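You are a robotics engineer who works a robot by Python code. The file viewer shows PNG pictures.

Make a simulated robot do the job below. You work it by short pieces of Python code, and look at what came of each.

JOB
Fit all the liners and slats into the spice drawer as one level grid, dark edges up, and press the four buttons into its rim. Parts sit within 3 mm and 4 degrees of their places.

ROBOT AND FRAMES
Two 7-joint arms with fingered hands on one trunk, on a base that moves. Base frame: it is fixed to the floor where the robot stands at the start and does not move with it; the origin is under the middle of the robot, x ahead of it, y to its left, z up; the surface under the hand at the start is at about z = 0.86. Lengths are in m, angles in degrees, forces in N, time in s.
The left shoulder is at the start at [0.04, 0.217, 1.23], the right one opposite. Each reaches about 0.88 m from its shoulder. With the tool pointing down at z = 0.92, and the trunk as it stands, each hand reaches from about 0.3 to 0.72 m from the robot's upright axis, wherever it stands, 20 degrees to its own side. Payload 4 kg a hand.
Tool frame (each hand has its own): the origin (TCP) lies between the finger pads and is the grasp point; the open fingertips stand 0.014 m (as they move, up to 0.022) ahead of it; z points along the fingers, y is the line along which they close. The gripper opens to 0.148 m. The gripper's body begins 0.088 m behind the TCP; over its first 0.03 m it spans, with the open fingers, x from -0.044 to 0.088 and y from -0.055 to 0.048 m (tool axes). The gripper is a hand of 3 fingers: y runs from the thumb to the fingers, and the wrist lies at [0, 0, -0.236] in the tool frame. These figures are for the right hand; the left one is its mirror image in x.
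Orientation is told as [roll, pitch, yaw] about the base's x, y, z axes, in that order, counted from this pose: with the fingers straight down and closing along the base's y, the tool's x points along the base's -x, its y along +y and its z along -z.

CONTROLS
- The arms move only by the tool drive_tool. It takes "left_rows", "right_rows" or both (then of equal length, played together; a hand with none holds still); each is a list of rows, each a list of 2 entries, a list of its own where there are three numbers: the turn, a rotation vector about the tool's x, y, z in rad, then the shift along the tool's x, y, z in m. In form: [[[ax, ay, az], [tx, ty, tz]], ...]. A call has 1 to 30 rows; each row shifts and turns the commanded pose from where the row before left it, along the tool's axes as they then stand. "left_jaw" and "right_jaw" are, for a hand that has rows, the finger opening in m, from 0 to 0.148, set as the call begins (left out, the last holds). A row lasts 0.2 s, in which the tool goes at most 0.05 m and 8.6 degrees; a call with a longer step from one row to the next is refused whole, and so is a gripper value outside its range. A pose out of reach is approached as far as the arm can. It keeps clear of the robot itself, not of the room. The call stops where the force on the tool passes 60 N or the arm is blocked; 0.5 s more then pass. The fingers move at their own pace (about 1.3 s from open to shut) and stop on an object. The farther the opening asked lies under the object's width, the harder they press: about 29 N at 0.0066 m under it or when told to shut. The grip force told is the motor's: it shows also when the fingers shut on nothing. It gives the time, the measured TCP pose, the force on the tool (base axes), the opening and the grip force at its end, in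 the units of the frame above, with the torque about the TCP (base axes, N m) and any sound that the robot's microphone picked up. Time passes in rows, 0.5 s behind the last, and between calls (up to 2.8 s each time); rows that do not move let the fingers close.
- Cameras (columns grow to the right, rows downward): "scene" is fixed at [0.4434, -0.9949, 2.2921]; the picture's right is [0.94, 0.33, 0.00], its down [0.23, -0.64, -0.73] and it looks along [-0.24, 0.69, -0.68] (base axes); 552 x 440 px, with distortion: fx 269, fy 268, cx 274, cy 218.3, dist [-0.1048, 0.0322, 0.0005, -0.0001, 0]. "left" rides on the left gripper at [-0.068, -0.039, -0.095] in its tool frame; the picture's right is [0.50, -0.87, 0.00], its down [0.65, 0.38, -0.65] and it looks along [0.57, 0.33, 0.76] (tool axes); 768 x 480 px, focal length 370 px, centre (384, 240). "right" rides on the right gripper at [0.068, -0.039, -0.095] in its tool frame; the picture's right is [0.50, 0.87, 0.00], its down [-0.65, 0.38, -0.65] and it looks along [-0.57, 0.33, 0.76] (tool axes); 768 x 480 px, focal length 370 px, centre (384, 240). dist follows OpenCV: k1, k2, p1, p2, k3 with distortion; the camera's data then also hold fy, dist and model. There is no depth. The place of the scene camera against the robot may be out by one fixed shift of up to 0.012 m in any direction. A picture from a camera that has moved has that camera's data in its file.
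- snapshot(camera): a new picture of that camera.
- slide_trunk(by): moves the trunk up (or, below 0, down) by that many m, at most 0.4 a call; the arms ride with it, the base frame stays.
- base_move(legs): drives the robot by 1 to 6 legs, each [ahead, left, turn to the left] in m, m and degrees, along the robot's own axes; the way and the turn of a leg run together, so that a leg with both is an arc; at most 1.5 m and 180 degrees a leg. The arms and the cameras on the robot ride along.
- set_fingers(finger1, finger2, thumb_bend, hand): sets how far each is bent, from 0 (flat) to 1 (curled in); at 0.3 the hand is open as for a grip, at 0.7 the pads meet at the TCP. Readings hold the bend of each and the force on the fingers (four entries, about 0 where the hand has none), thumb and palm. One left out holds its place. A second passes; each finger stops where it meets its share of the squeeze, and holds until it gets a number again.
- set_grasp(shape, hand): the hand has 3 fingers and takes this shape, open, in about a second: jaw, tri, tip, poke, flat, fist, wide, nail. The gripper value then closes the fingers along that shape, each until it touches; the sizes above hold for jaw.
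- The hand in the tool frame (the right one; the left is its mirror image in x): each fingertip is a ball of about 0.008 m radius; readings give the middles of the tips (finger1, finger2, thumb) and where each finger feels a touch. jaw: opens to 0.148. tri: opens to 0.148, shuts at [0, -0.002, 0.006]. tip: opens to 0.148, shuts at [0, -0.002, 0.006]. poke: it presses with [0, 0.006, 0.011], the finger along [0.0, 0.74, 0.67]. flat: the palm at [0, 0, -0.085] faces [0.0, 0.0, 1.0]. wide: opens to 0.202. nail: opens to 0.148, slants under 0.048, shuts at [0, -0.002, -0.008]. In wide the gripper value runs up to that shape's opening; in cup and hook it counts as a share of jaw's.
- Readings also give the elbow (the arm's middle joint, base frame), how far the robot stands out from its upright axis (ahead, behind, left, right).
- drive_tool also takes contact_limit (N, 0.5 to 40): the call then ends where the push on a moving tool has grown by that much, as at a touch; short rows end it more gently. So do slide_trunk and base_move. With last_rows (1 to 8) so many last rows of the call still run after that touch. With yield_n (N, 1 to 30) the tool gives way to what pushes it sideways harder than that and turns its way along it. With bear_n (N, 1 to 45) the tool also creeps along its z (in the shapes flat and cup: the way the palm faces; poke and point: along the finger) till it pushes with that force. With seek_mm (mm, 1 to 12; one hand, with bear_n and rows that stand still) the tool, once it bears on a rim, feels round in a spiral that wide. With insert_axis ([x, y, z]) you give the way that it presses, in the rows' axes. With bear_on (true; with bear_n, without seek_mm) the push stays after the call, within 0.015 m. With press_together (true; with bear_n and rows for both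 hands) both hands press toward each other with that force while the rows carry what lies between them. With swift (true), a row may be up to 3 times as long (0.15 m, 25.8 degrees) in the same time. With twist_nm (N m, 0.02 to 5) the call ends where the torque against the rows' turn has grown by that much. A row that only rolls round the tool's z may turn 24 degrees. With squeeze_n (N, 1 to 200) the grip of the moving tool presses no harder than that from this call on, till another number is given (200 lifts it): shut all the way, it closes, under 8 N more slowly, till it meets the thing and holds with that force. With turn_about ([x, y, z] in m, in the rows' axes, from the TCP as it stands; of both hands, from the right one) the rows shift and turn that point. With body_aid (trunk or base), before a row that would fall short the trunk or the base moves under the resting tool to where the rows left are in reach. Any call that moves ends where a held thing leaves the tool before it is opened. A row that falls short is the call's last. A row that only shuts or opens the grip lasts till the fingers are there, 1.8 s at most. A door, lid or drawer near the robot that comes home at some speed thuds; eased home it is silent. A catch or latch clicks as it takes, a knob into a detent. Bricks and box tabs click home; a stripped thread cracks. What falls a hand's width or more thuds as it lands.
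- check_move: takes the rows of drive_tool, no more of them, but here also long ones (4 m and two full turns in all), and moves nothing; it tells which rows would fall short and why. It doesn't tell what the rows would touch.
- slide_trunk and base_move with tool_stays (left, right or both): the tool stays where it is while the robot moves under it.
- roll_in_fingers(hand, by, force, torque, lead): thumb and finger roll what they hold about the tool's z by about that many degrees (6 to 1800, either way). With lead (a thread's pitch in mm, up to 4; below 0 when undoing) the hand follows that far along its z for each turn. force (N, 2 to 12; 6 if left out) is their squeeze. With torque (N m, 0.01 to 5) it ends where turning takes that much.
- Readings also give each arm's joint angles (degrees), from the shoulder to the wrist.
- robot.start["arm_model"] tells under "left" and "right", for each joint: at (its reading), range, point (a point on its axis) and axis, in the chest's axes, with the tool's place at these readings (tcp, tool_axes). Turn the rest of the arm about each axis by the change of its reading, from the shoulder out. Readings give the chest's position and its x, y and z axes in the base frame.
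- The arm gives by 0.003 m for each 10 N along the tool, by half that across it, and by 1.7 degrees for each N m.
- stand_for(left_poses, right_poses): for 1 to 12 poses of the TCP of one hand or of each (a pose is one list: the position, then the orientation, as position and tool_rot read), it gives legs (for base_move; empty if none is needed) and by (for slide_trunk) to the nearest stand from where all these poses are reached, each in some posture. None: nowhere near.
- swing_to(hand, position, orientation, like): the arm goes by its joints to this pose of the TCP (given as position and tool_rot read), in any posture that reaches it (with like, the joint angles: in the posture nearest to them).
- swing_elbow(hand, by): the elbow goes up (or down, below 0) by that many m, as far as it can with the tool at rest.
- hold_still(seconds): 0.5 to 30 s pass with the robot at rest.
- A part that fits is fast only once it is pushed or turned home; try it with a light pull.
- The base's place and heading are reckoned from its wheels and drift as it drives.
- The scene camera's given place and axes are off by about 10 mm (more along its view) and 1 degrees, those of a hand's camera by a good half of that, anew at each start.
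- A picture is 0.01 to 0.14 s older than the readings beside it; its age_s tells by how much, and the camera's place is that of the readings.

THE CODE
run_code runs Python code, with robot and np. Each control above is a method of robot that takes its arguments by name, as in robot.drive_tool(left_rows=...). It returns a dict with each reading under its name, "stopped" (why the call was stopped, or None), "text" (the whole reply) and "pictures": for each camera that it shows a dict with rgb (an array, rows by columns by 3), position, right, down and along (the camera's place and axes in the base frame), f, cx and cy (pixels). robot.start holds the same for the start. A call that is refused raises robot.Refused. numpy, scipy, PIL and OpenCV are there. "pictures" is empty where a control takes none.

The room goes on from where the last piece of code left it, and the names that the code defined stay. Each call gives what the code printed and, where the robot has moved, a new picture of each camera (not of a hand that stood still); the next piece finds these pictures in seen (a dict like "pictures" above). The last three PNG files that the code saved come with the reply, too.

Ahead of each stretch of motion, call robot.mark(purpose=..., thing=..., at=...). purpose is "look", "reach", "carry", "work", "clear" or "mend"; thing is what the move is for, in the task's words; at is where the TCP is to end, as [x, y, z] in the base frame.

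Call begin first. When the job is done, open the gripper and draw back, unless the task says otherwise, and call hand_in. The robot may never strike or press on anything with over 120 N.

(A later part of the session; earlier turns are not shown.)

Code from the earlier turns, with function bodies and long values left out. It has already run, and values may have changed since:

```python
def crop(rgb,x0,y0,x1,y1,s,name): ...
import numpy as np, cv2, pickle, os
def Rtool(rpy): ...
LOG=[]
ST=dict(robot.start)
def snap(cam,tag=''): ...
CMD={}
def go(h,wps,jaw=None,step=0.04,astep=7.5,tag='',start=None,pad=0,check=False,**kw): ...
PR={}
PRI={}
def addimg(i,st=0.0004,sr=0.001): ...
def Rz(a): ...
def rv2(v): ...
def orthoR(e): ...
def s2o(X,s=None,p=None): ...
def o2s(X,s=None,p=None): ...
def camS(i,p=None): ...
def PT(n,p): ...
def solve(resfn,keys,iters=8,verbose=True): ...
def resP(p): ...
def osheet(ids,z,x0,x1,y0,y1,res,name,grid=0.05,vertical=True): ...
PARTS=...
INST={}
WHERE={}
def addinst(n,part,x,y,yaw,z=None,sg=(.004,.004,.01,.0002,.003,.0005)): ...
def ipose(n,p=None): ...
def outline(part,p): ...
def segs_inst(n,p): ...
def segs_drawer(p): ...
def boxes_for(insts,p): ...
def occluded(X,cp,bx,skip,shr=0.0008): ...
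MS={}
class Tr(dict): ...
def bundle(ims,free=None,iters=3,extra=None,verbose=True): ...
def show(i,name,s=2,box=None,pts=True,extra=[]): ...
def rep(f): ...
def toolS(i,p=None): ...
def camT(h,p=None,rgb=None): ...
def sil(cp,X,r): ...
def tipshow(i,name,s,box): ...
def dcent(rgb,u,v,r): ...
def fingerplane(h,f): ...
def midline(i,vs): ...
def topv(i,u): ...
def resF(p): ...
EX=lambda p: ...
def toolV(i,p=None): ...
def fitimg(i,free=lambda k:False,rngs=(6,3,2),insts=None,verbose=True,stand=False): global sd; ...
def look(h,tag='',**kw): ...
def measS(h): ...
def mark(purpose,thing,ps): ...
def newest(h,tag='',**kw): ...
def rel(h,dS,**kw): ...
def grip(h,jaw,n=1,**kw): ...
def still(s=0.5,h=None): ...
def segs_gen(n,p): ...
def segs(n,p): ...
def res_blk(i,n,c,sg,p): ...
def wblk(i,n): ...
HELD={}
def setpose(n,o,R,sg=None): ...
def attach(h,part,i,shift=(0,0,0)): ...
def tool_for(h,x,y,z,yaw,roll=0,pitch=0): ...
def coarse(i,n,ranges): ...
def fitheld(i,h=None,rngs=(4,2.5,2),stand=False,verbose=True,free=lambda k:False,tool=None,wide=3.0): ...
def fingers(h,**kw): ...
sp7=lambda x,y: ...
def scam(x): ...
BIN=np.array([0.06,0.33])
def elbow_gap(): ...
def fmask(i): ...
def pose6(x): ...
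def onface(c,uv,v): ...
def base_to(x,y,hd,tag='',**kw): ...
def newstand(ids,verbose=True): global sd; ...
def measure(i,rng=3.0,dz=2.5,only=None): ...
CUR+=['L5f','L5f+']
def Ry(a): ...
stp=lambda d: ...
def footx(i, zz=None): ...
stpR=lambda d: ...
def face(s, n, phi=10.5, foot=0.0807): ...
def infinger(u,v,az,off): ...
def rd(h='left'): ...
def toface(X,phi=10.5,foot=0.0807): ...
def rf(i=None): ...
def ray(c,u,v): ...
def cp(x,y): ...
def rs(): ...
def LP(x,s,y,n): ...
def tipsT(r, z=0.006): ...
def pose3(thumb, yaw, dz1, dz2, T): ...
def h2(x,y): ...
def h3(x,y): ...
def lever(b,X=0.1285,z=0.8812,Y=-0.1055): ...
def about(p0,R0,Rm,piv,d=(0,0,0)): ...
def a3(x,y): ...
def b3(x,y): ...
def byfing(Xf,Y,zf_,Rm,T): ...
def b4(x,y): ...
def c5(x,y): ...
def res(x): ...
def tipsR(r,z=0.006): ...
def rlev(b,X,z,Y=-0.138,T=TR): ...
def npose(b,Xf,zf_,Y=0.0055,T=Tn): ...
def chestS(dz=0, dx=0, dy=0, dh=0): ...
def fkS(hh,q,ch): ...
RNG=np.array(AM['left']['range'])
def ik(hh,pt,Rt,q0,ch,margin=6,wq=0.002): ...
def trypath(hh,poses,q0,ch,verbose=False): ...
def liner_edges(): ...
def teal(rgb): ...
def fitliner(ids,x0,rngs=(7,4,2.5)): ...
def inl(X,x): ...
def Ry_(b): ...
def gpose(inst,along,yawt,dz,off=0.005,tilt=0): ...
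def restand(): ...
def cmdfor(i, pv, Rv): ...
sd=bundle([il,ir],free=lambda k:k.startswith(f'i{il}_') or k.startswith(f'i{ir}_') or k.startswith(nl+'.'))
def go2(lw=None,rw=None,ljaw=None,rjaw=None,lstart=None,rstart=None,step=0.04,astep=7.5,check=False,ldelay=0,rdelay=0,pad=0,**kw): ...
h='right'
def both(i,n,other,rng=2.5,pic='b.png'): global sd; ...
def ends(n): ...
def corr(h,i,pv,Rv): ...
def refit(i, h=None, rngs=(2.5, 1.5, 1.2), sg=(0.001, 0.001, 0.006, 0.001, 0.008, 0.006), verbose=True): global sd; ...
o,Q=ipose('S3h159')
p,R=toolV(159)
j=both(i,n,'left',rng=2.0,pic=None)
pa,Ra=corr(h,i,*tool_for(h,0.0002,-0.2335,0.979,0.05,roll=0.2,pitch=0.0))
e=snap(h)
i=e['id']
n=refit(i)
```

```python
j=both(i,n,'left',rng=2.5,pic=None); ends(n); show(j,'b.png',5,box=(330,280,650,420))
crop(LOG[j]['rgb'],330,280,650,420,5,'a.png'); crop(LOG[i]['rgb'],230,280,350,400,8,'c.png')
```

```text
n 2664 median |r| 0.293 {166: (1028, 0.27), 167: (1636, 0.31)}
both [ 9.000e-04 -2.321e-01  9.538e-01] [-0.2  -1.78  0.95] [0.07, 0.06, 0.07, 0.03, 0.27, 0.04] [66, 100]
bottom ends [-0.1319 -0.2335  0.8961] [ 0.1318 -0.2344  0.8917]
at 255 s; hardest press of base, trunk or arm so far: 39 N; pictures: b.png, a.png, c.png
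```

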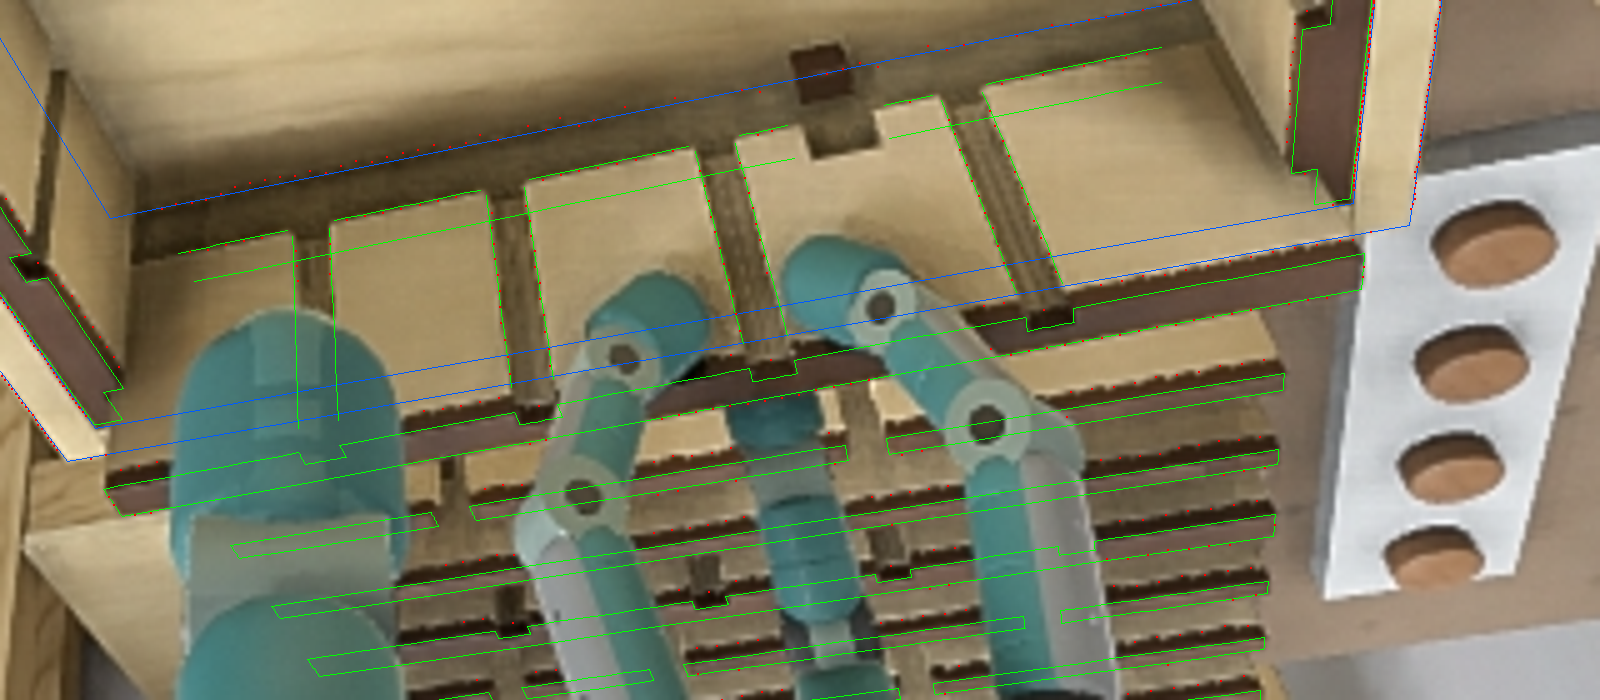

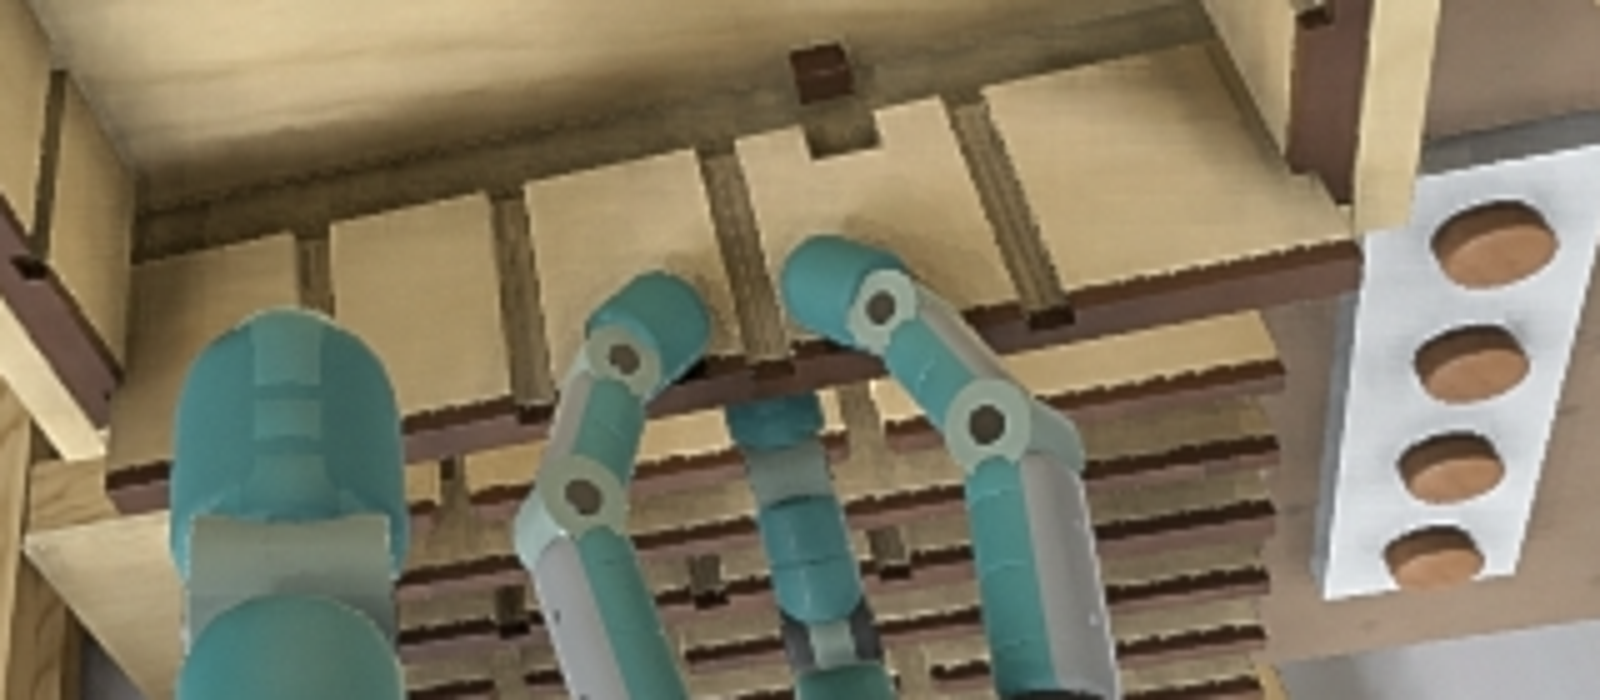

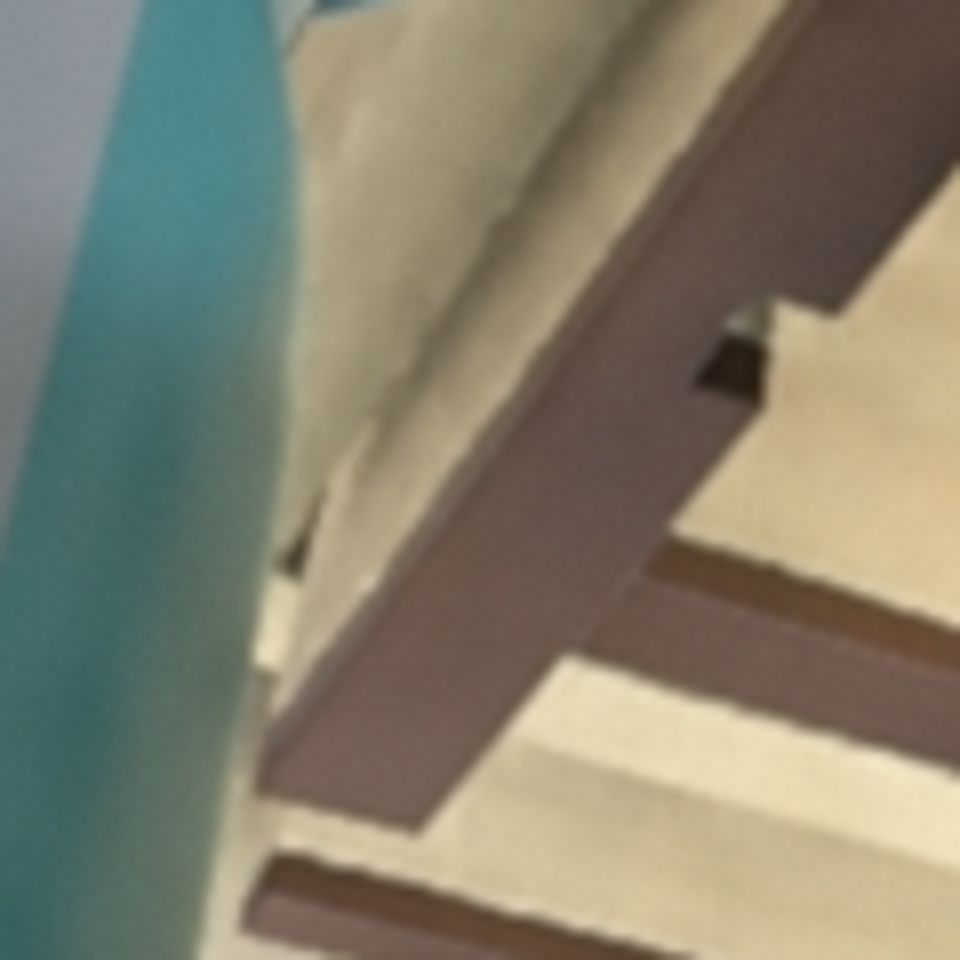

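```python
p0,R0=CMD[h]; R00=Rtool([0,0,0])
mark('clear','short liner',p0+[0,-0.01,0.03])
r=go(h,[(p0+[0,0,0.001],R0),(p0+[0,0,0.002],R0),(p0+[0,0,0.004],R0),(p0+[0,-0.005,0.025],R00,0.012)],start=CMD[h],jaw=0.034)
rd(h)
addinst('Q3','S3',0,-0.2335,0,z=0.9312,sg=(.002,.002,.01,.004,.003,.01)); CUR.append('Q3'); HELD[h]=None
i,p,R=look(h,free=lambda k:k.startswith('Q3.'),rngs=(6,3,2)); show(i,'a.png',2)
j,_,_=look('left',free=lambda k:k.startswith('Q3.'),rngs=(3,2)); crop(LOG[j]['rgb'],330,260,650,400,5,'b.png')
def pose(n): 
    o,Q=ipose(n); print(n,np.round(o,4),'yaw/roll/pitch',np.round(np.degrees([PR[n+'.yaw'],PR[n+'.roll'],PR[n+'.pitch']]),2))
def joint(ids,names,rng=2.0):
    global sd
    fr=lambda k:any(k.startswith(f'i{q}_') for q in ids) or any(k.startswith(n+'.') for n in names)
    for _ in range(2):
        for q in ids: MS[q]=measure(q,rng)
        sd=bundle(ids,free=fr,verbose=False)
    for n in names: pose(n)
joint([i,j],['Q3'])
```

```text
t 256.9 right [0.6243, -0.0163, 0.9734] [0.1, -0.2, -2.8] F [-0.2, 0.0, -0.9] T [0.01, 0.01, 0.0] w 0.0347 gf 0.0 q [94.3, 48.2, -92.5, 120.6, -122.1, 108.0, 127.4] chest z 1.1942 stopped: None
    right joints allow a turn about the tool's z of: [70.0, -310.0]
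    hardest press of base, trunk or arm so far: 39 N
    stops so far: 4
tips [[0.0206, 0.0129, 0.0062], [-0.0223, 0.0125, 0.0064], [-0.0004, -0.0247, 0.0068]] w 0.0347 ff [0.1, 0.1, 0.0, 0.0, 0.0, 0.0] bend [0.61, 0.61, 0.6]
n 1383 median |r| 0.225 {168: (1383, 0.23)}
img 168 tool(vision) [ 0.0142 -0.2368  0.9734] [ 0.09 -0.22  0.15] minus reading [-0.2  0.8  0. ] [-0.01 -0.02 -0.03]
n 1494 median |r| 0.457 {169: (1494, 0.46)}
img 169 tool(vision) [-0.0011  0.0611  1.0796] [-3.000e-02 -1.800e-01  1.031e+02] minus reading [-1.2 -0.4 -0.6] [-0.03  0.02  0.23]
Q3 [-8.000e-04 -2.349e-01  9.346e-01] yaw/roll/pitch [-0.18  0.   -0.42]
at 257 s; hardest press of base, trunk or arm so far: 39 N; pictures: scene, right, a.png, b.png
```

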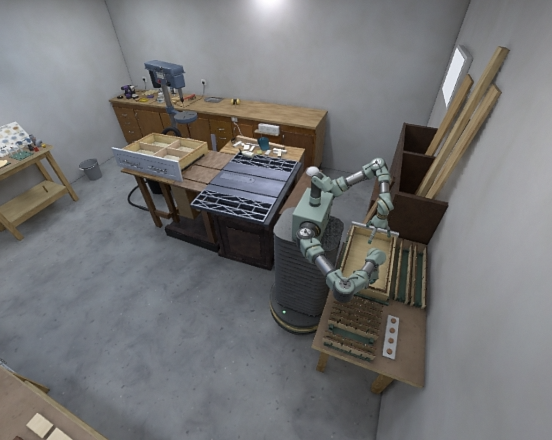

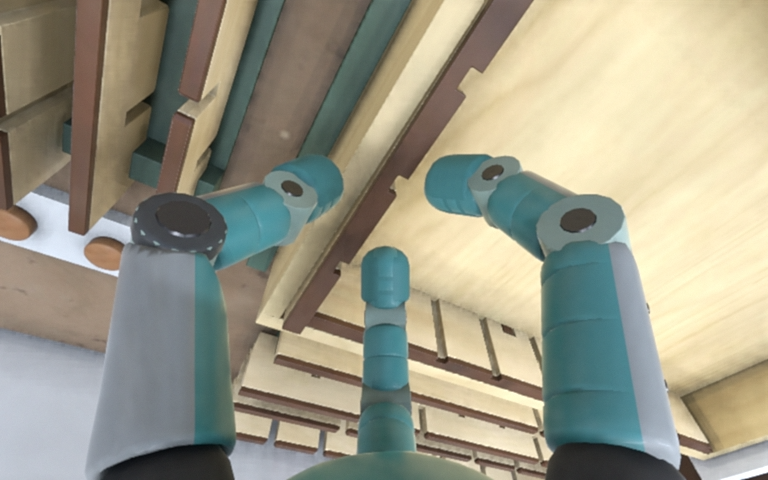

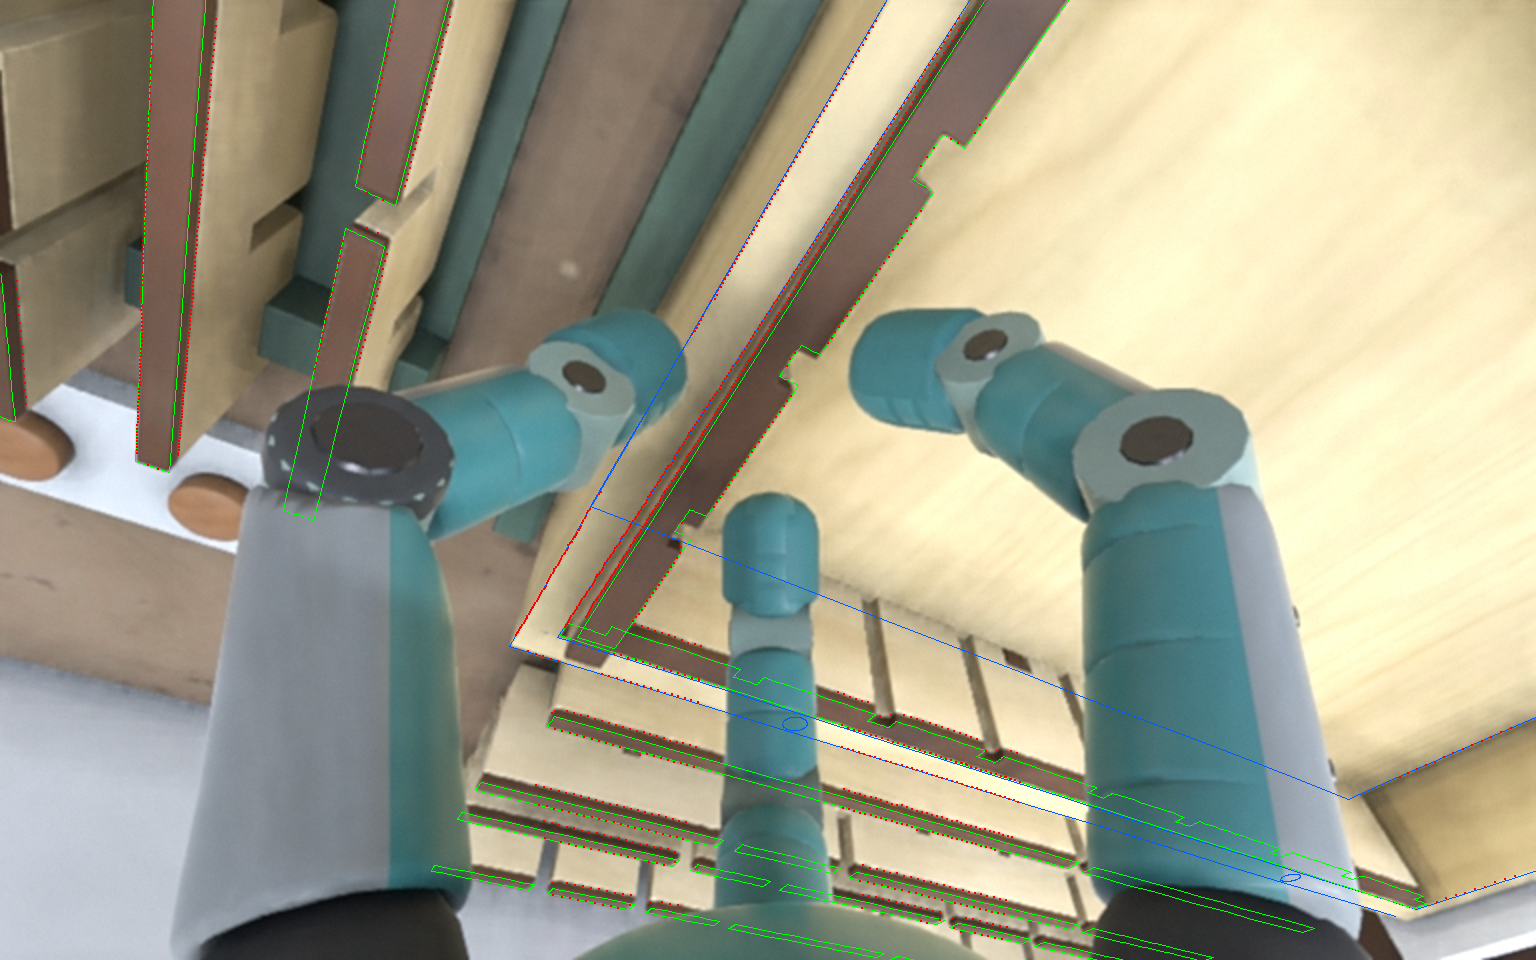

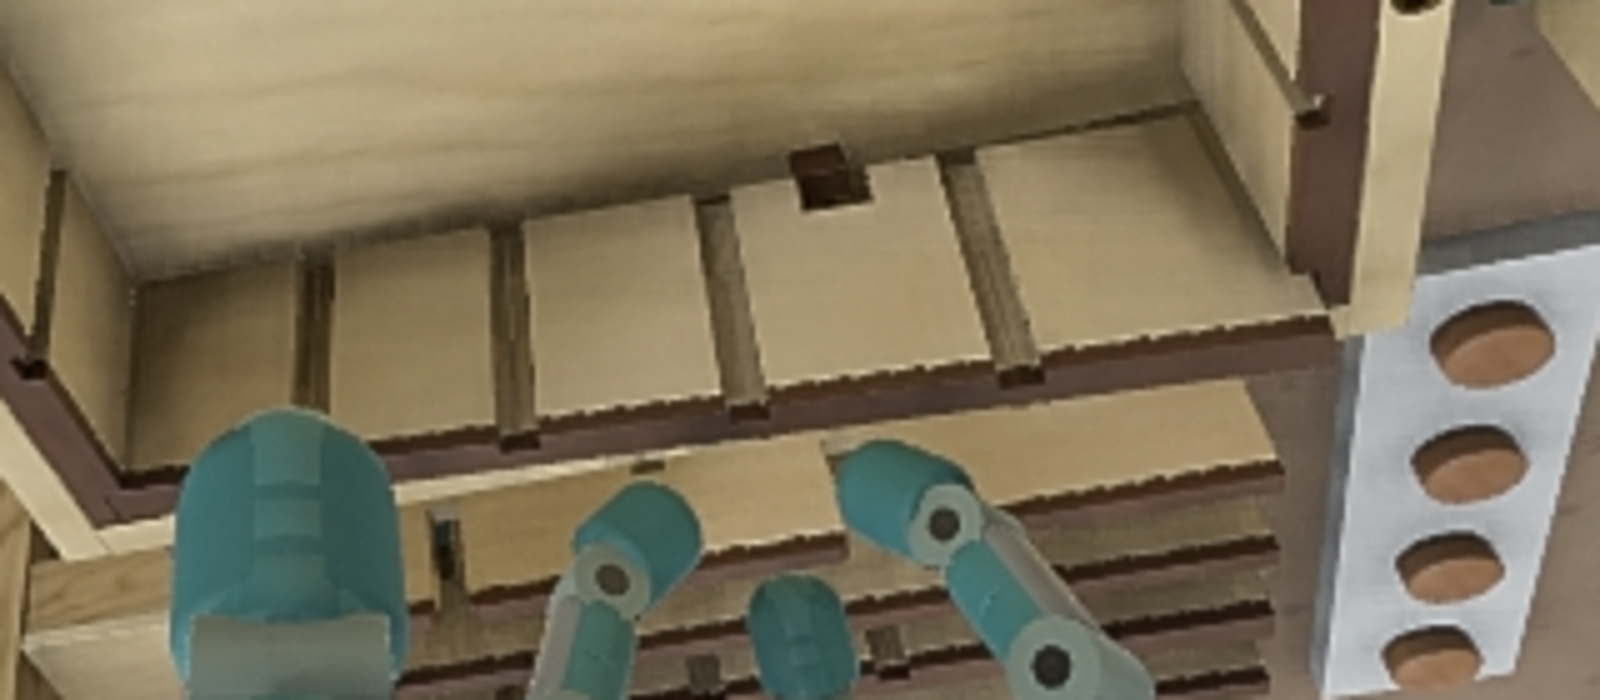

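```python
def seat_fit(n,ids,x,y,yaw,zs=np.arange(0,0.024,0.002),pw=3.0):
    # search heights of the two ends, then refine
    best=None; part=INST[n]; fam,side,_=PARTS[part]; L=PR[('Ll' if side else 'Ls')+fam]
    for q in ids:
        WHERE[q]=[c for c in CUR if c!=n]; MS[q]=measure(q,3)
    bundle(ids,free=lambda k:any(k.startswith(f'i{q}_') for q in ids),verbose=False)
    for q in ids: WHERE[q]=list(CUR)
    for z1 in zs:
        for z2 in zs:
            if abs(z1-z2)/L>np.radians(pw): continue
            addinst(n,part,x,y,yaw,z=0.9312+(z1+z2)/2,sg=(.001,.001,.005,.002,.01,.01)); PR[n+'.pitch']=PRI[n+'.pitch']=-(z2-z1)/L
            s=0
            for q in ids:
                MS_=measure(q,2.0,only=[n]).get(n)
                if MS_ is not None:
                    MS[q][n]=MS_; r=res_blk(q,n,camS(q),segs(n,PR),PR); s+=(wblk(q,n)*np.exp(-r**2/2)).sum()
            if best is None or s>best[0]: best=(s,z1,z2)
    _,z1,z2=best
    addinst(n,part,x,y,yaw,z=0.9312+(z1+z2)/2,sg=(.001,.001,.005,.002,.01,.01)); PR[n+'.pitch']=PRI[n+'.pitch']=-(z2-z1)/L
    joint(ids,[n]); o,Q=ipose(n); print('  end heights over flush mm',np.round([(o+Q@[s*L/2,0,0])[2]*1e3-931.2 for s in(-1,1)],1),'coarse',z1,z2)
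import time; t=time.time()
seat_fit('Q3',[i,j],0,-0.2333,0,zs=np.arange(0,0.015,0.002)); print(time.time()-t); show(i,'a.png',2)
```

```text
Q3 [-0.0012 -0.2327  0.938 ] yaw/roll/pitch [-0.16 -0.19 -3.05]
  end heights over flush mm [-0.2 13.8] coarse 0.002 0.014
3.528162956237793
at 257 s; hardest press of base, trunk or arm so far: 39 N; pictures: a.png
```

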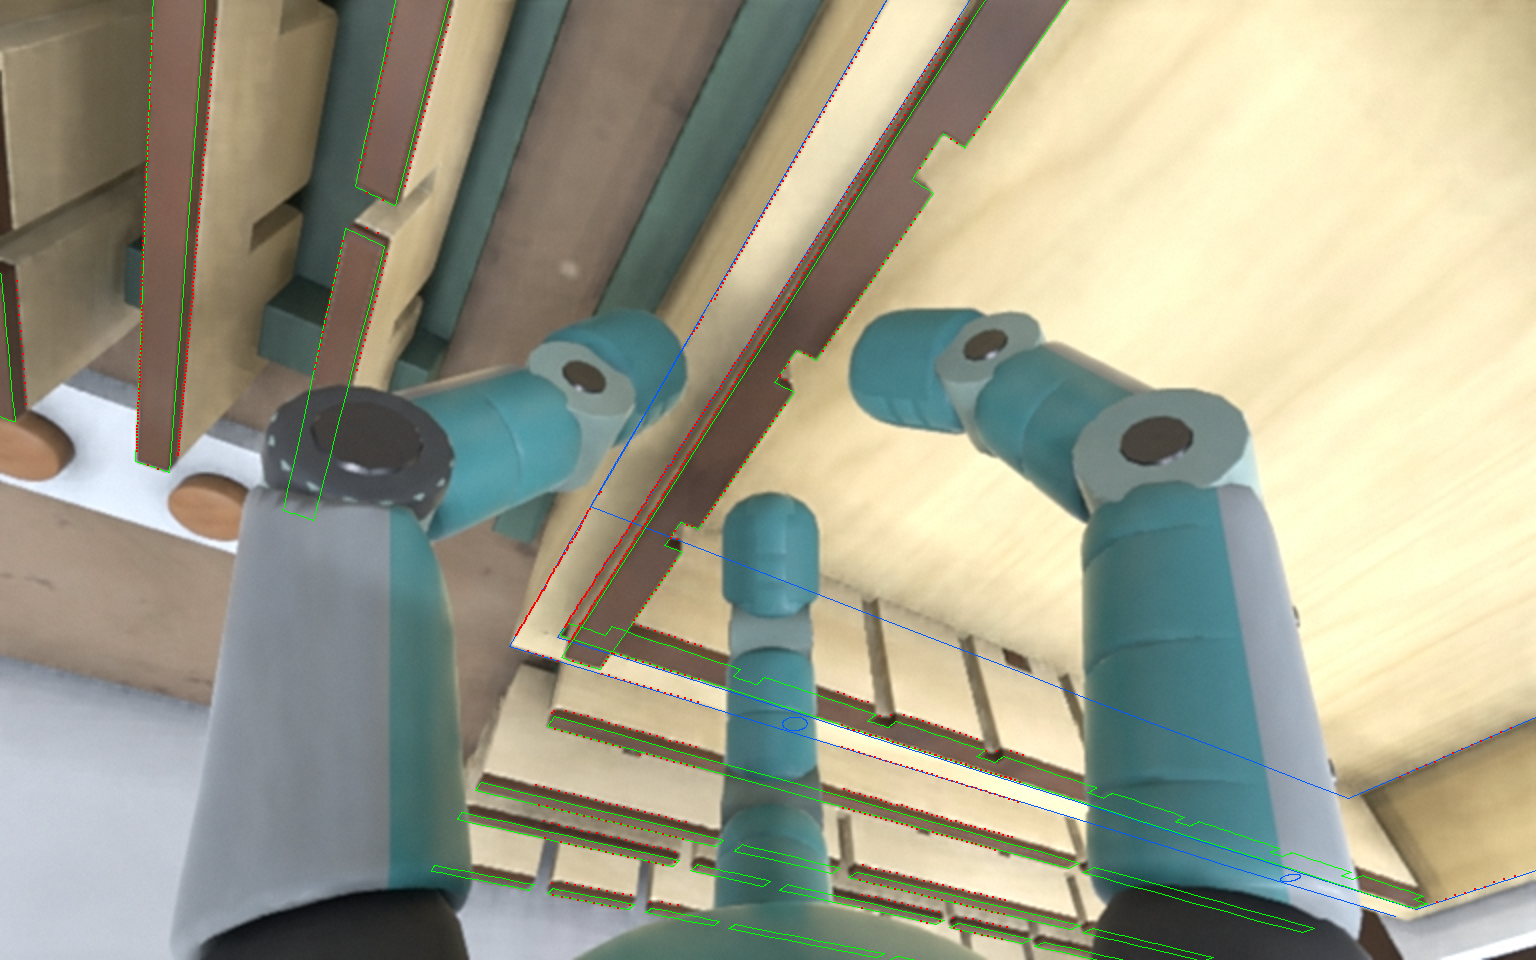

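```python
p0,R0=CMD[h]; d=p0-p
mark('work','short liner',[0.102,-0.2428,0.946])
r=go(h,[(np.array([0.09,-0.242,0.972])+d,R00,0.03),(np.array([0.103,-0.2428,0.965])+d,R00,0.015)],start=CMD[h],jaw=0.025)
r=go(h,[(np.array([0.101,-0.2428,0.9445])+d,R00,0.004)],start=CMD[h],contact_limit=6)
rd(h)
e=snap(h); i=e['id']; fitimg(i,insts=[c for c in CUR if c!='Q3']); e=snap('left'); j=e['id']; fitimg(j,insts=[c for c in CUR if c!='Q3'])
seat_fit('Q3',[i,j],0,-0.2330,0,zs=np.arange(0,0.017,0.002),pw=3.5); show(i,'a.png',2); crop(LOG[j]['rgb'],330,260,650,400,5,'b.png')
```

```text
t 258.3 right [0.7146, -0.026, 0.9644] [0.1, -0.1, -2.8] F [0.0, 0.9, 0.0] T [-0.02, -0.01, 0.02] w 0.0249 gf 0.0 q [93.9, 41.5, -94.5, 99.1, -121.3, 105.9, 113.6] chest z 1.1942 stopped: None
    right joints allow a turn about the tool's z of: [80.0, -290.0]
    hardest press of base, trunk or arm so far: 39 N
    stops so far: 4
t 259.9 right [0.7115, -0.0242, 0.9471] [0.1, -0.4, -2.8] F [0.9, -0.5, 3.4] T [0.03, -0.04, 0.01] w 0.025 gf 0.0 q [91.7, 41.8, -94.5, 99.8, -122.5, 104.1, 115.0] chest z 1.1943 stopped: None
    right joints allow a turn about the tool's z of: [80.0, -290.0]
    hardest press of base, trunk or arm so far: 39 N
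    stops so far: 4
tips [[0.0177, 0.0097, 0.005], [-0.0175, 0.0105, 0.0066], [-0.0004, -0.0202, 0.0056]] w 0.025 ff [0.7, 3.0, 0.0, 0.0, 0.0, 0.1] bend [0.64, 0.63, 0.63]
right_touch: [[0.0168, 0.0081, 0.0147], [-0.0158, 0.0101, 0.0155], -]
n 921 median |r| 0.289 {170: (921, 0.29)}
img 170 tool(vision) [ 0.1017 -0.2418  0.9469] [ 0.13 -0.39  0.17] minus reading [-0.1 -0.9 -0.2] [ 0.03  0.01 -0.01]
n 1689 median |r| 0.309 {171: (1689, 0.31)}
img 171 tool(vision) [-9.0000e-04  6.1400e-02  1.0801e+00] [-6.0000e-02 -2.1000e-01  1.0304e+02] minus reading [-0.8 -0.2 -0.2] [-0.06 -0.01  0.16]
Q3 [ 7.000e-04 -2.328e-01  9.309e-01] yaw/roll/pitch [-0.12 -0.44  0.02]
  end heights over flush mm [-0.3 -0.4] coarse 0.0 0.0
at 260 s; hardest press of base, trunk or arm so far: 39 N; pictures: scene, right, a.png, b.png
```

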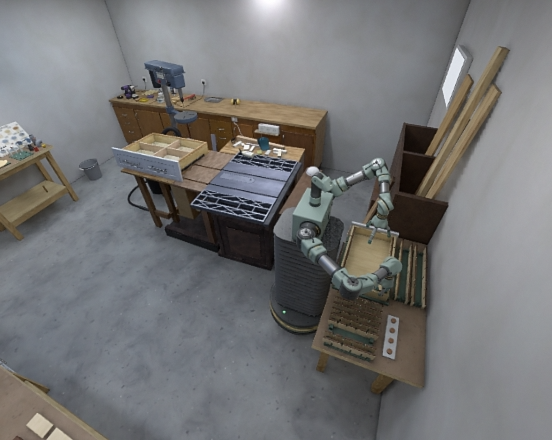

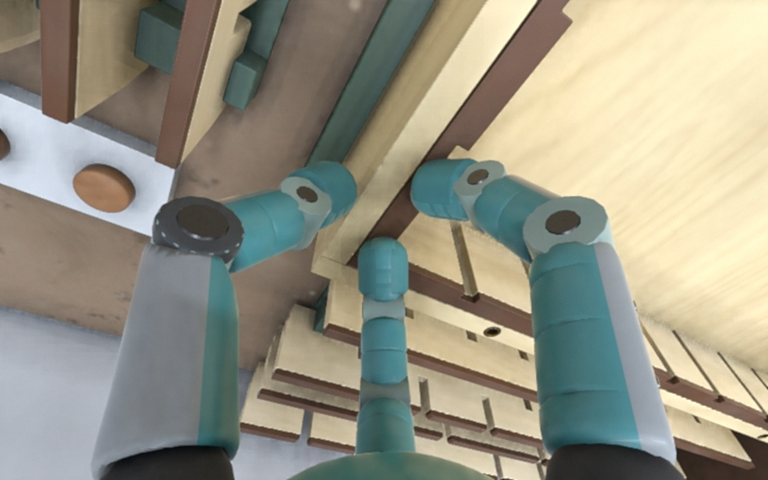

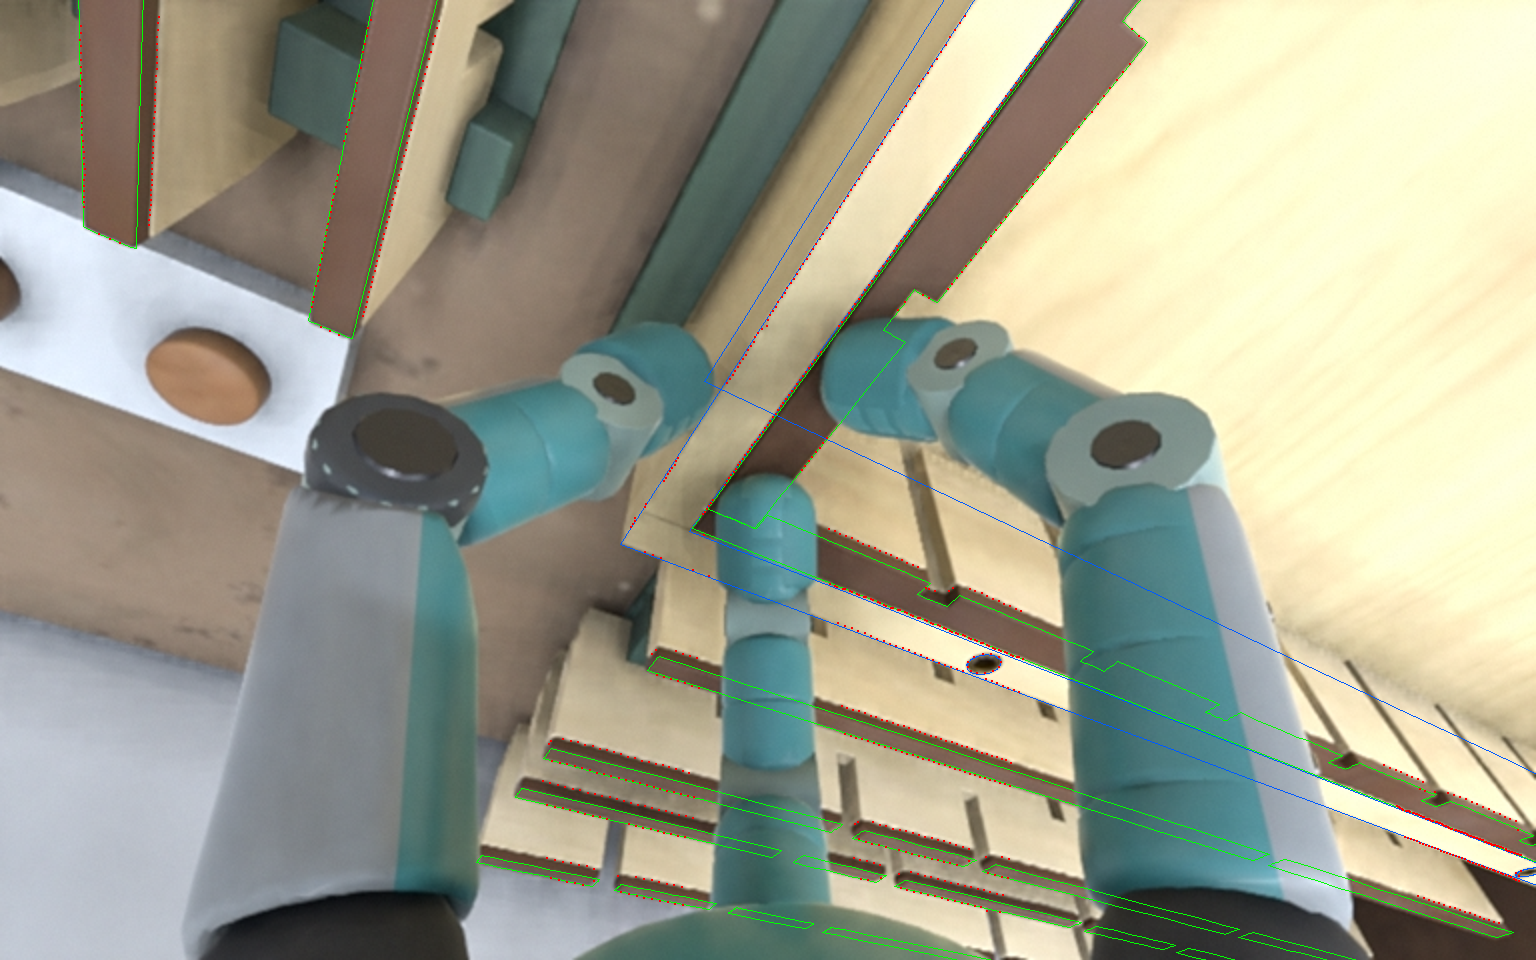

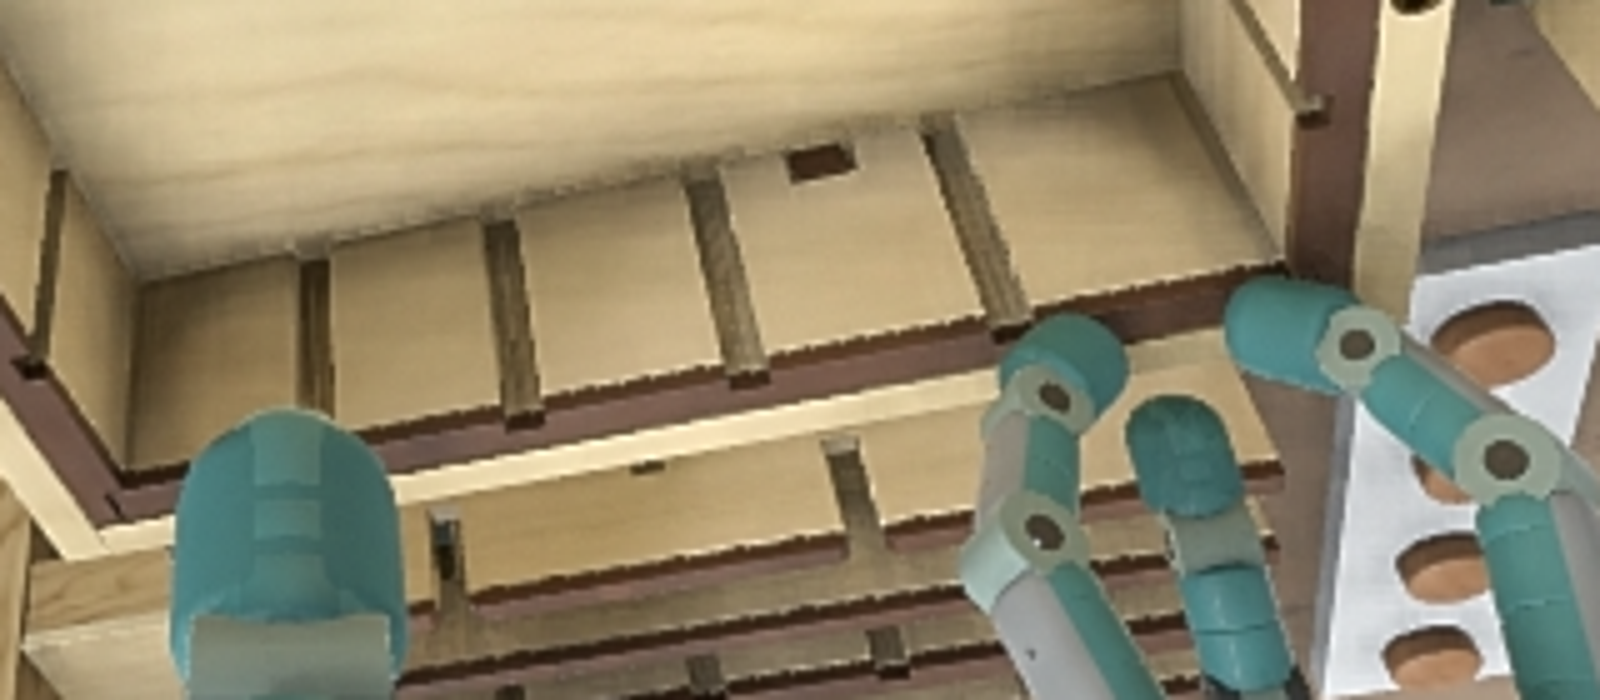

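```python
h='right'; p0,R0=CMD[h]
pg,Rg=gpose('S7',0.001,180,0.0); print(pg, ipose('S7')[0], np.degrees(PR['S7.yaw']))
rw=[(p0+[0,0,0.02],R00,0.02),(np.array([0.07,-0.29,0.995]),Rtool([0,0,50]),0.03),(np.array([0.02,-0.37,0.99]),Rtool([0,0,140]),0.03),(pg+[0,0,0.035],Rg,0.02)]
lw=[(np.array([-0.06,0.24,1.12]),Rtool([0,0,120]),0.035),(np.array([-0.12,0.42,1.12]),Rtool([0,0,135]),0.035)]
go2(lw,rw,astep=15,check=True)
ch=chestS(); w,qs=trypath('left',[(x[0],x[1]) for x in lw],ST['left_joint angles'],ch,verbose=True)
w,qs=trypath('right',[(x[0],x[1]) for x in rw]+[(np.array([0,-0.2,1.03]),Rtool([0,0,120])),(np.array([0,0,1.03]),Rtool([0,0,40])),(np.array([0,0.234,1.01]),R00),(np.array([0,0.234,0.96]),R00)],ST['right_joint angles'],ch,verbose=True)
```

```text
[ 0.00118136 -0.39662139  0.9249905 ] [ 1.81355752e-04 -3.91621781e-01  9.24990338e-01] 180.02213249535495
rows {'left_rows': 12, 'right_rows': 14}
every row is in reach
left fingertips at the last pose, as now bent (base frame): [[0.448, 0.674, 1.113], [0.542, 0.569, 1.114], [0.585, 0.703, 1.114]]
right fingertips at the last pose, as now bent (base frame): [[0.621, -0.185, 0.955], [0.585, -0.183, 0.954], [0.605, -0.154, 0.954]]
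[ 145.   53. -126.  127.  -89.   98.   62.] 0.0 0.0 [-0.216  0.471  1.382]
[ 164.   85. -134.  122. -129.  148.   24.] 0.0 0.0 [-0.334  0.557  1.239]
[  94.   41.  -95.   98. -121.  106.  113.] 0.0 0.0 [-0.077 -0.457  1.212]
[ 102.   50. -101.  105. -116.  105.   61.] 0.0 0.0 [-0.116 -0.498  1.243]
[ 111.   63. -112.  113. -114.  101.  -34.] 0.0 0.0 [-0.19  -0.552  1.253]
[ 112.   68. -118.  115. -115.   96.  -74.] 0.0 0.0 [-0.215 -0.567  1.243]
[ 107.   42.  -99.  121. -110.  104.   14.] 0.0 0.0 [-0.093 -0.463  1.277]
[  96.   11.  -84.  105. -122.  118.  105.] 0.0 0.0 [-0.008 -0.277  1.234]
[  98.  -17.  -90.   74. -115.  102.  149.] 36.9 5.5 [-0.032 -0.103  1.241]
[  90.  -17.  -90.   74. -122.  102.  150.] 36.8 5.5 [-0.029 -0.103  1.195]
at 260 s; hardest press of base, trunk or arm so far: 39 N; pictures: scene
```

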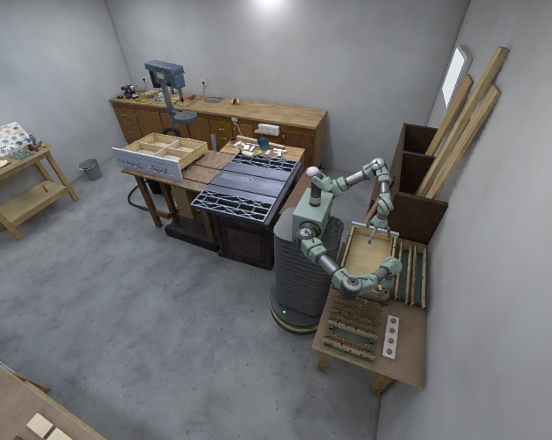

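```python
print(RNG)
p0,R0=CMD[h]
r=go(h,[(np.array([0,0,1.03]),R00,0.1),(np.array([0,0.234,1.02]),R00,0.03),(np.array([0,0.234,0.96]),R00,0.03)],start=(p0,R0),check=True)
q0=[96,11,-84,105,-122,118,105]
for m in (6,3,1):
    print(m,ik('right',np.array([0,0.234,0.965]),R00,q0,ch,margin=m))
for q0 in ([60,-10,-60,70,-100,100,100],[130,-10,-120,70,-100,80,150],[60,0,-20,70,0,-100,0]):
    print(ik('right',np.array([0,0.234,0.965]),R00,q0,ch,margin=3))
po=s2o(np.array([0,0.234,0.965])); print(robot.stand_for(right_poses=[list(map(float,po))+[0,0,-3.0]])['text'])
```

```text
[[ -66.  170.]
 [ -23.  147.]
 [-147.  147.]
 [   2.  144.]
 [-164.  164.]
 [-164.  164.]
 [-172.  172.]]
13 right hand would fall short: row 3, 4, 5, 6, 7, 8, 9, 10, 11, 12, 13 (row 3: the arm would meet the other arm; short by 0.024 m and 0.0 degrees; no clear posture reaches the last pose from here; it does with the base 0.141 m ahead and 0.141 to the left; with body_aid the robot looks for a place from which the rows are in reach)
right fingertips at the last pose, as now bent (base frame): [[0.617, 0.467, 0.955], [0.653, 0.465, 0.954], [0.634, 0.436, 0.954]]
6 (array([  90.69001662,  -17.        ,  -89.99493763,   74.39183717,
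       -121.5745016 ,  101.92417693,  149.5991814 ]), np.float64(36.77724997836855), np.float64(5.491022979304598))
3 (array([  90.76915   ,  -20.        ,  -89.99236152,   69.78782711,
       -122.31619199,  104.05970173,  146.99341497]), np.float64(26.32231534075822), np.float64(3.9386656290546638))
1 (array([  90.80512576,  -22.        ,  -89.99018579,   66.53588965,
       -122.83114783,  105.45000669,  145.0784214 ]), np.float64(19.647210980931103), np.float64(2.942742190559449))
(array([  90.76935055,  -20.        ,  -89.99285085,   69.78660636,
       -122.31448097,  104.05858319,  146.99261596]), np.float64(26.321153683046077), np.float64(3.9389488619858253))
(array([  90.80042088,  -20.        ,  -90.03236674,   69.78784758,
       -122.24640498,  104.00728731,  147.01839488]), np.float64(26.319179691728422), np.float64(3.9394368777992104))
(array([  90.75504073,  -20.        ,  -89.98575182,   69.79802817,
        122.98388018, -104.07946134,   32.33044879]), np.float64(26.296546728629014), np.float64(3.937339077350718))
legs: [[-0.075, 0.0, 0.0], [0.0, 0.0, 60.0]]
by: 0.0
at 260 s; hardest press of base, trunk or arm so far: 39 N; pictures: scene
```

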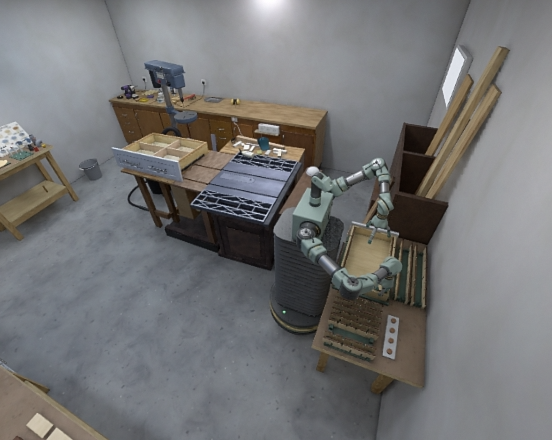

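```python
seen_=set()
for e in LOG:
    k=(e['stand'],tuple(np.round(e['base'],3)))
    if e['stand'] not in [s for s,_ in seen_]:
        seen_.add(k); b=e['base']; print(e['id'],e['stand'],b,np.round(o2s(np.array([b[0],b[1],0.]),e['stand']),3), np.round(b[2]-np.degrees(PR[f"s{e['stand']}_a"]),2))
print([l for l in ST['text'].split('\n') if 'stands out' in l or 'trunk' in l])
print(BIN)
def reach(hh,pt,Rt,ch,margin=3):
    best=None
    for q0 in ([100,10,-100,80,-110,100,60],[100,50,-110,100,-110,100,-40],[100,-10,-100,50,-100,100,120]):
        q,e,ea=ik(hh,np.array(pt,float),Rt,q0,ch,margin=margin,wq=0.0005)
        if best is None or e+ea*4<best[0]: best=(e+ea*4,q)
    return best
for by in (-0.16,-0.19,-0.22,-0.25):
    ch=chestS(dy=by+0.02); out=[]
    for nm,hh,pt,yw,tl in [('L3','left',(0.262,0,1.0),90,0),('L4','left',(0.293,0,1.0),90,5),('L6','left',(0.354,0,1.0),-90,20),('S5','left',(0,-0.4636,0.925),0,0),('S6','left',(0,-0.4275,0.925),0,0),('S7','left',(0,-0.3916,0.925),0,0),('pL4','right',(0,-0.008,0.95),0,0),('pL3','right',(0,-0.068,0.95),0,0),('H3','right',(-0.146,-0.148,0.95),0,0)]:
        e,q=reach(hh,pt,Ry(-tl)@Rtool([0,0,yw]),ch); out.append(f'{nm}:{e:.0f}(j2 {q[1]:.0f} j4 {q[3]:.0f})')
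    print(by,' '.join(out))
```

```text
0 0 [0.0025, 0.0009, 0.2] [-0.61  -0.258  0.   ] 3.47
3 1 [0.2231, 0.2346, -2.6] [-0.4   -0.008  0.   ] 0.53
10 2 [0.2052, 0.2186, -28.9] [-0.417 -0.025  0.   ] -25.81
13 3 [0.1771, 0.227, -55.4] [-0.446 -0.018  0.   ] -52.36
50 4 [0.1768, 0.2236, -3.6] [-0.446 -0.021  0.   ] -0.55
133 5 [0.2133, 0.222, -3.0] [-0.408 -0.021  0.   ] -0.02
['trunk travel left (down, up): [-0.365, 0.141]', 'stands out: [0.57, 0.276, 0.409, 0.507]', 'hardest press of base, trunk or arm so far: 39 N']
[0.06 0.33]
-0.16 L3:0(j2 9 j4 33) L4:0(j2 3 j4 18) L6:0(j2 2 j4 16) S5:86(j2 -20 j4 70) S6:51(j2 -20 j4 69) S7:15(j2 -20 j4 69) pL4:0(j2 -11 j4 83) pL3:0(j2 -1 j4 95) H3:0(j2 5 j4 133)
-0.19 L3:0(j2 12 j4 34) L4:0(j2 7 j4 22) L6:0(j2 7 j4 21) S5:57(j2 -20 j4 70) S6:21(j2 -20 j4 69) S7:0(j2 -18 j4 72) pL4:0(j2 -16 j4 76) pL3:0(j2 -6 j4 90) H3:0(j2 1 j4 128)
-0.22 L3:0(j2 15 j4 35) L4:0(j2 10 j4 23) L6:0(j2 10 j4 22) S5:27(j2 -20 j4 69) S6:0(j2 -19 j4 71) S7:0(j2 -13 j4 80) pL4:1(j2 -20 j4 69) pL3:0(j2 -11 j4 83) H3:0(j2 -4 j4 123)
-0.25 L3:0(j2 17 j4 34) L4:0(j2 12 j4 21) L6:0(j2 12 j4 20) S5:0(j2 -20 j4 69) S6:0(j2 -14 j4 78) S7:0(j2 -8 j4 86) pL4:30(j2 -20 j4 70) pL3:0(j2 -16 j4 76) H3:0(j2 -8 j4 118)
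at 260 s; hardest press of base, trunk or arm so far: 39 N; pictures: none, as the robot has not moved
```

```python
h='right'; p0,R0=CMD[h]
pg,Rg=gpose('S4',-0.0085,0,0.0,off=0.0045); print(pg)
mark('reach','short slat',pg)
rw=[(p0+[0,0,0.02],R00,0.02),(np.array([0.085,-0.28,0.985]),R00,0.04),(np.array([0.0,-0.475,0.98]),R00,0.04),(pg+[0,0,0.033],Rg,0.02)]
lw=[(np.array([-0.02,0.22,1.10]),Rtool([0,0,108]),0.025)]
r=go2(lw,rw,rjaw=0.021); print(elbow_gap())
i,p,R=look(h,free=lambda k:k in('S4.x','S4.y','S4.yaw')); show(i,'a.png',2); pose('S4'); rd(h); print(CMD[h][0]-p)
def clear(h,inst,p,R):
    o,Q=ipose(inst); t=PR['tl' if PARTS[INST[inst]][1] else 'ts']/2
    for tp in np.array(ST[h+'_fingertips']):
        v=Q.T@(p+R@tp-o); print('  tip along %.1f  gap %.1f  height %.1f'%(v[0]*1e3,(abs(v[1])-t-0.008)*1e3,v[2]*1e3))
clear(h,'S4',p,R)
```

```text
[-0.00841816 -0.49513351  0.92481209]
rows {'left_rows': 7, 'right_rows': 11}
t 262.6 left [0.614, 0.4415, 1.0996] [0.3, 0.2, 104.6] F [-0.8, -0.7, 0.3] T [-0.01, -0.01, 0.0] w 0.1457 gf 0.0 q [139.5, 47.6, -126.7, 121.3, -88.6, 92.4, 50.1] chest z 1.1929 stopped: None
    left joints allow a turn about the tool's z of: [220.0, -120.0]
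    right joints allow a turn about the tool's z of: [90.0, -260.0]
    hardest press of base, trunk or arm so far: 39 N
    stops so far: 4
t 262.6 right [0.5885, -0.274, 0.9575] [0.1, -0.2, -2.8] F [0.0, 1.0, 0.1] T [-0.03, 0.02, 0.03] w 0.0211 gf 0.0 q [97.9, 79.4, -99.0, 106.0, -123.0, 106.8, 82.2] chest z 1.1929 stopped: None
    left joints allow a turn about the tool's z of: [220.0, -120.0]
    right joints allow a turn about the tool's z of: [90.0, -260.0]
    hardest press of base, trunk or arm so far: 39 N
    stops so far: 4
0.283
n 1062 median |r| 0.207 {172: (1062, 0.21)}
img 172 tool(vision) [-0.0075 -0.4966  0.9578] [ 0.14 -0.12  0.22] minus reading [0.5 0.2 0.3] [0.04 0.08 0.05]
S4 [ 0.     -0.4995  0.9248] yaw/roll/pitch [ 0.02 -0.03  0.01]
tips [[0.016, 0.0097, 0.0047], [-0.0158, 0.0086, 0.0062], [0.0, -0.0176, 0.0062]] w 0.0211 ff [0.0, 0.0, 0.0, 0.0, 0.0, 0.0] bend [0.65, 0.65, 0.64]
[-8.92557683e-04  1.49657033e-03  2.36311603e-05]
  tip along -23.6  gap 0.7  height 28.3
  tip along 8.2  gap -0.3  height 26.8
  tip along -7.5  gap 2.8  height 26.7
at 263 s; hardest press of base, trunk or arm so far: 39 N; pictures: scene, right, left, a.png
```

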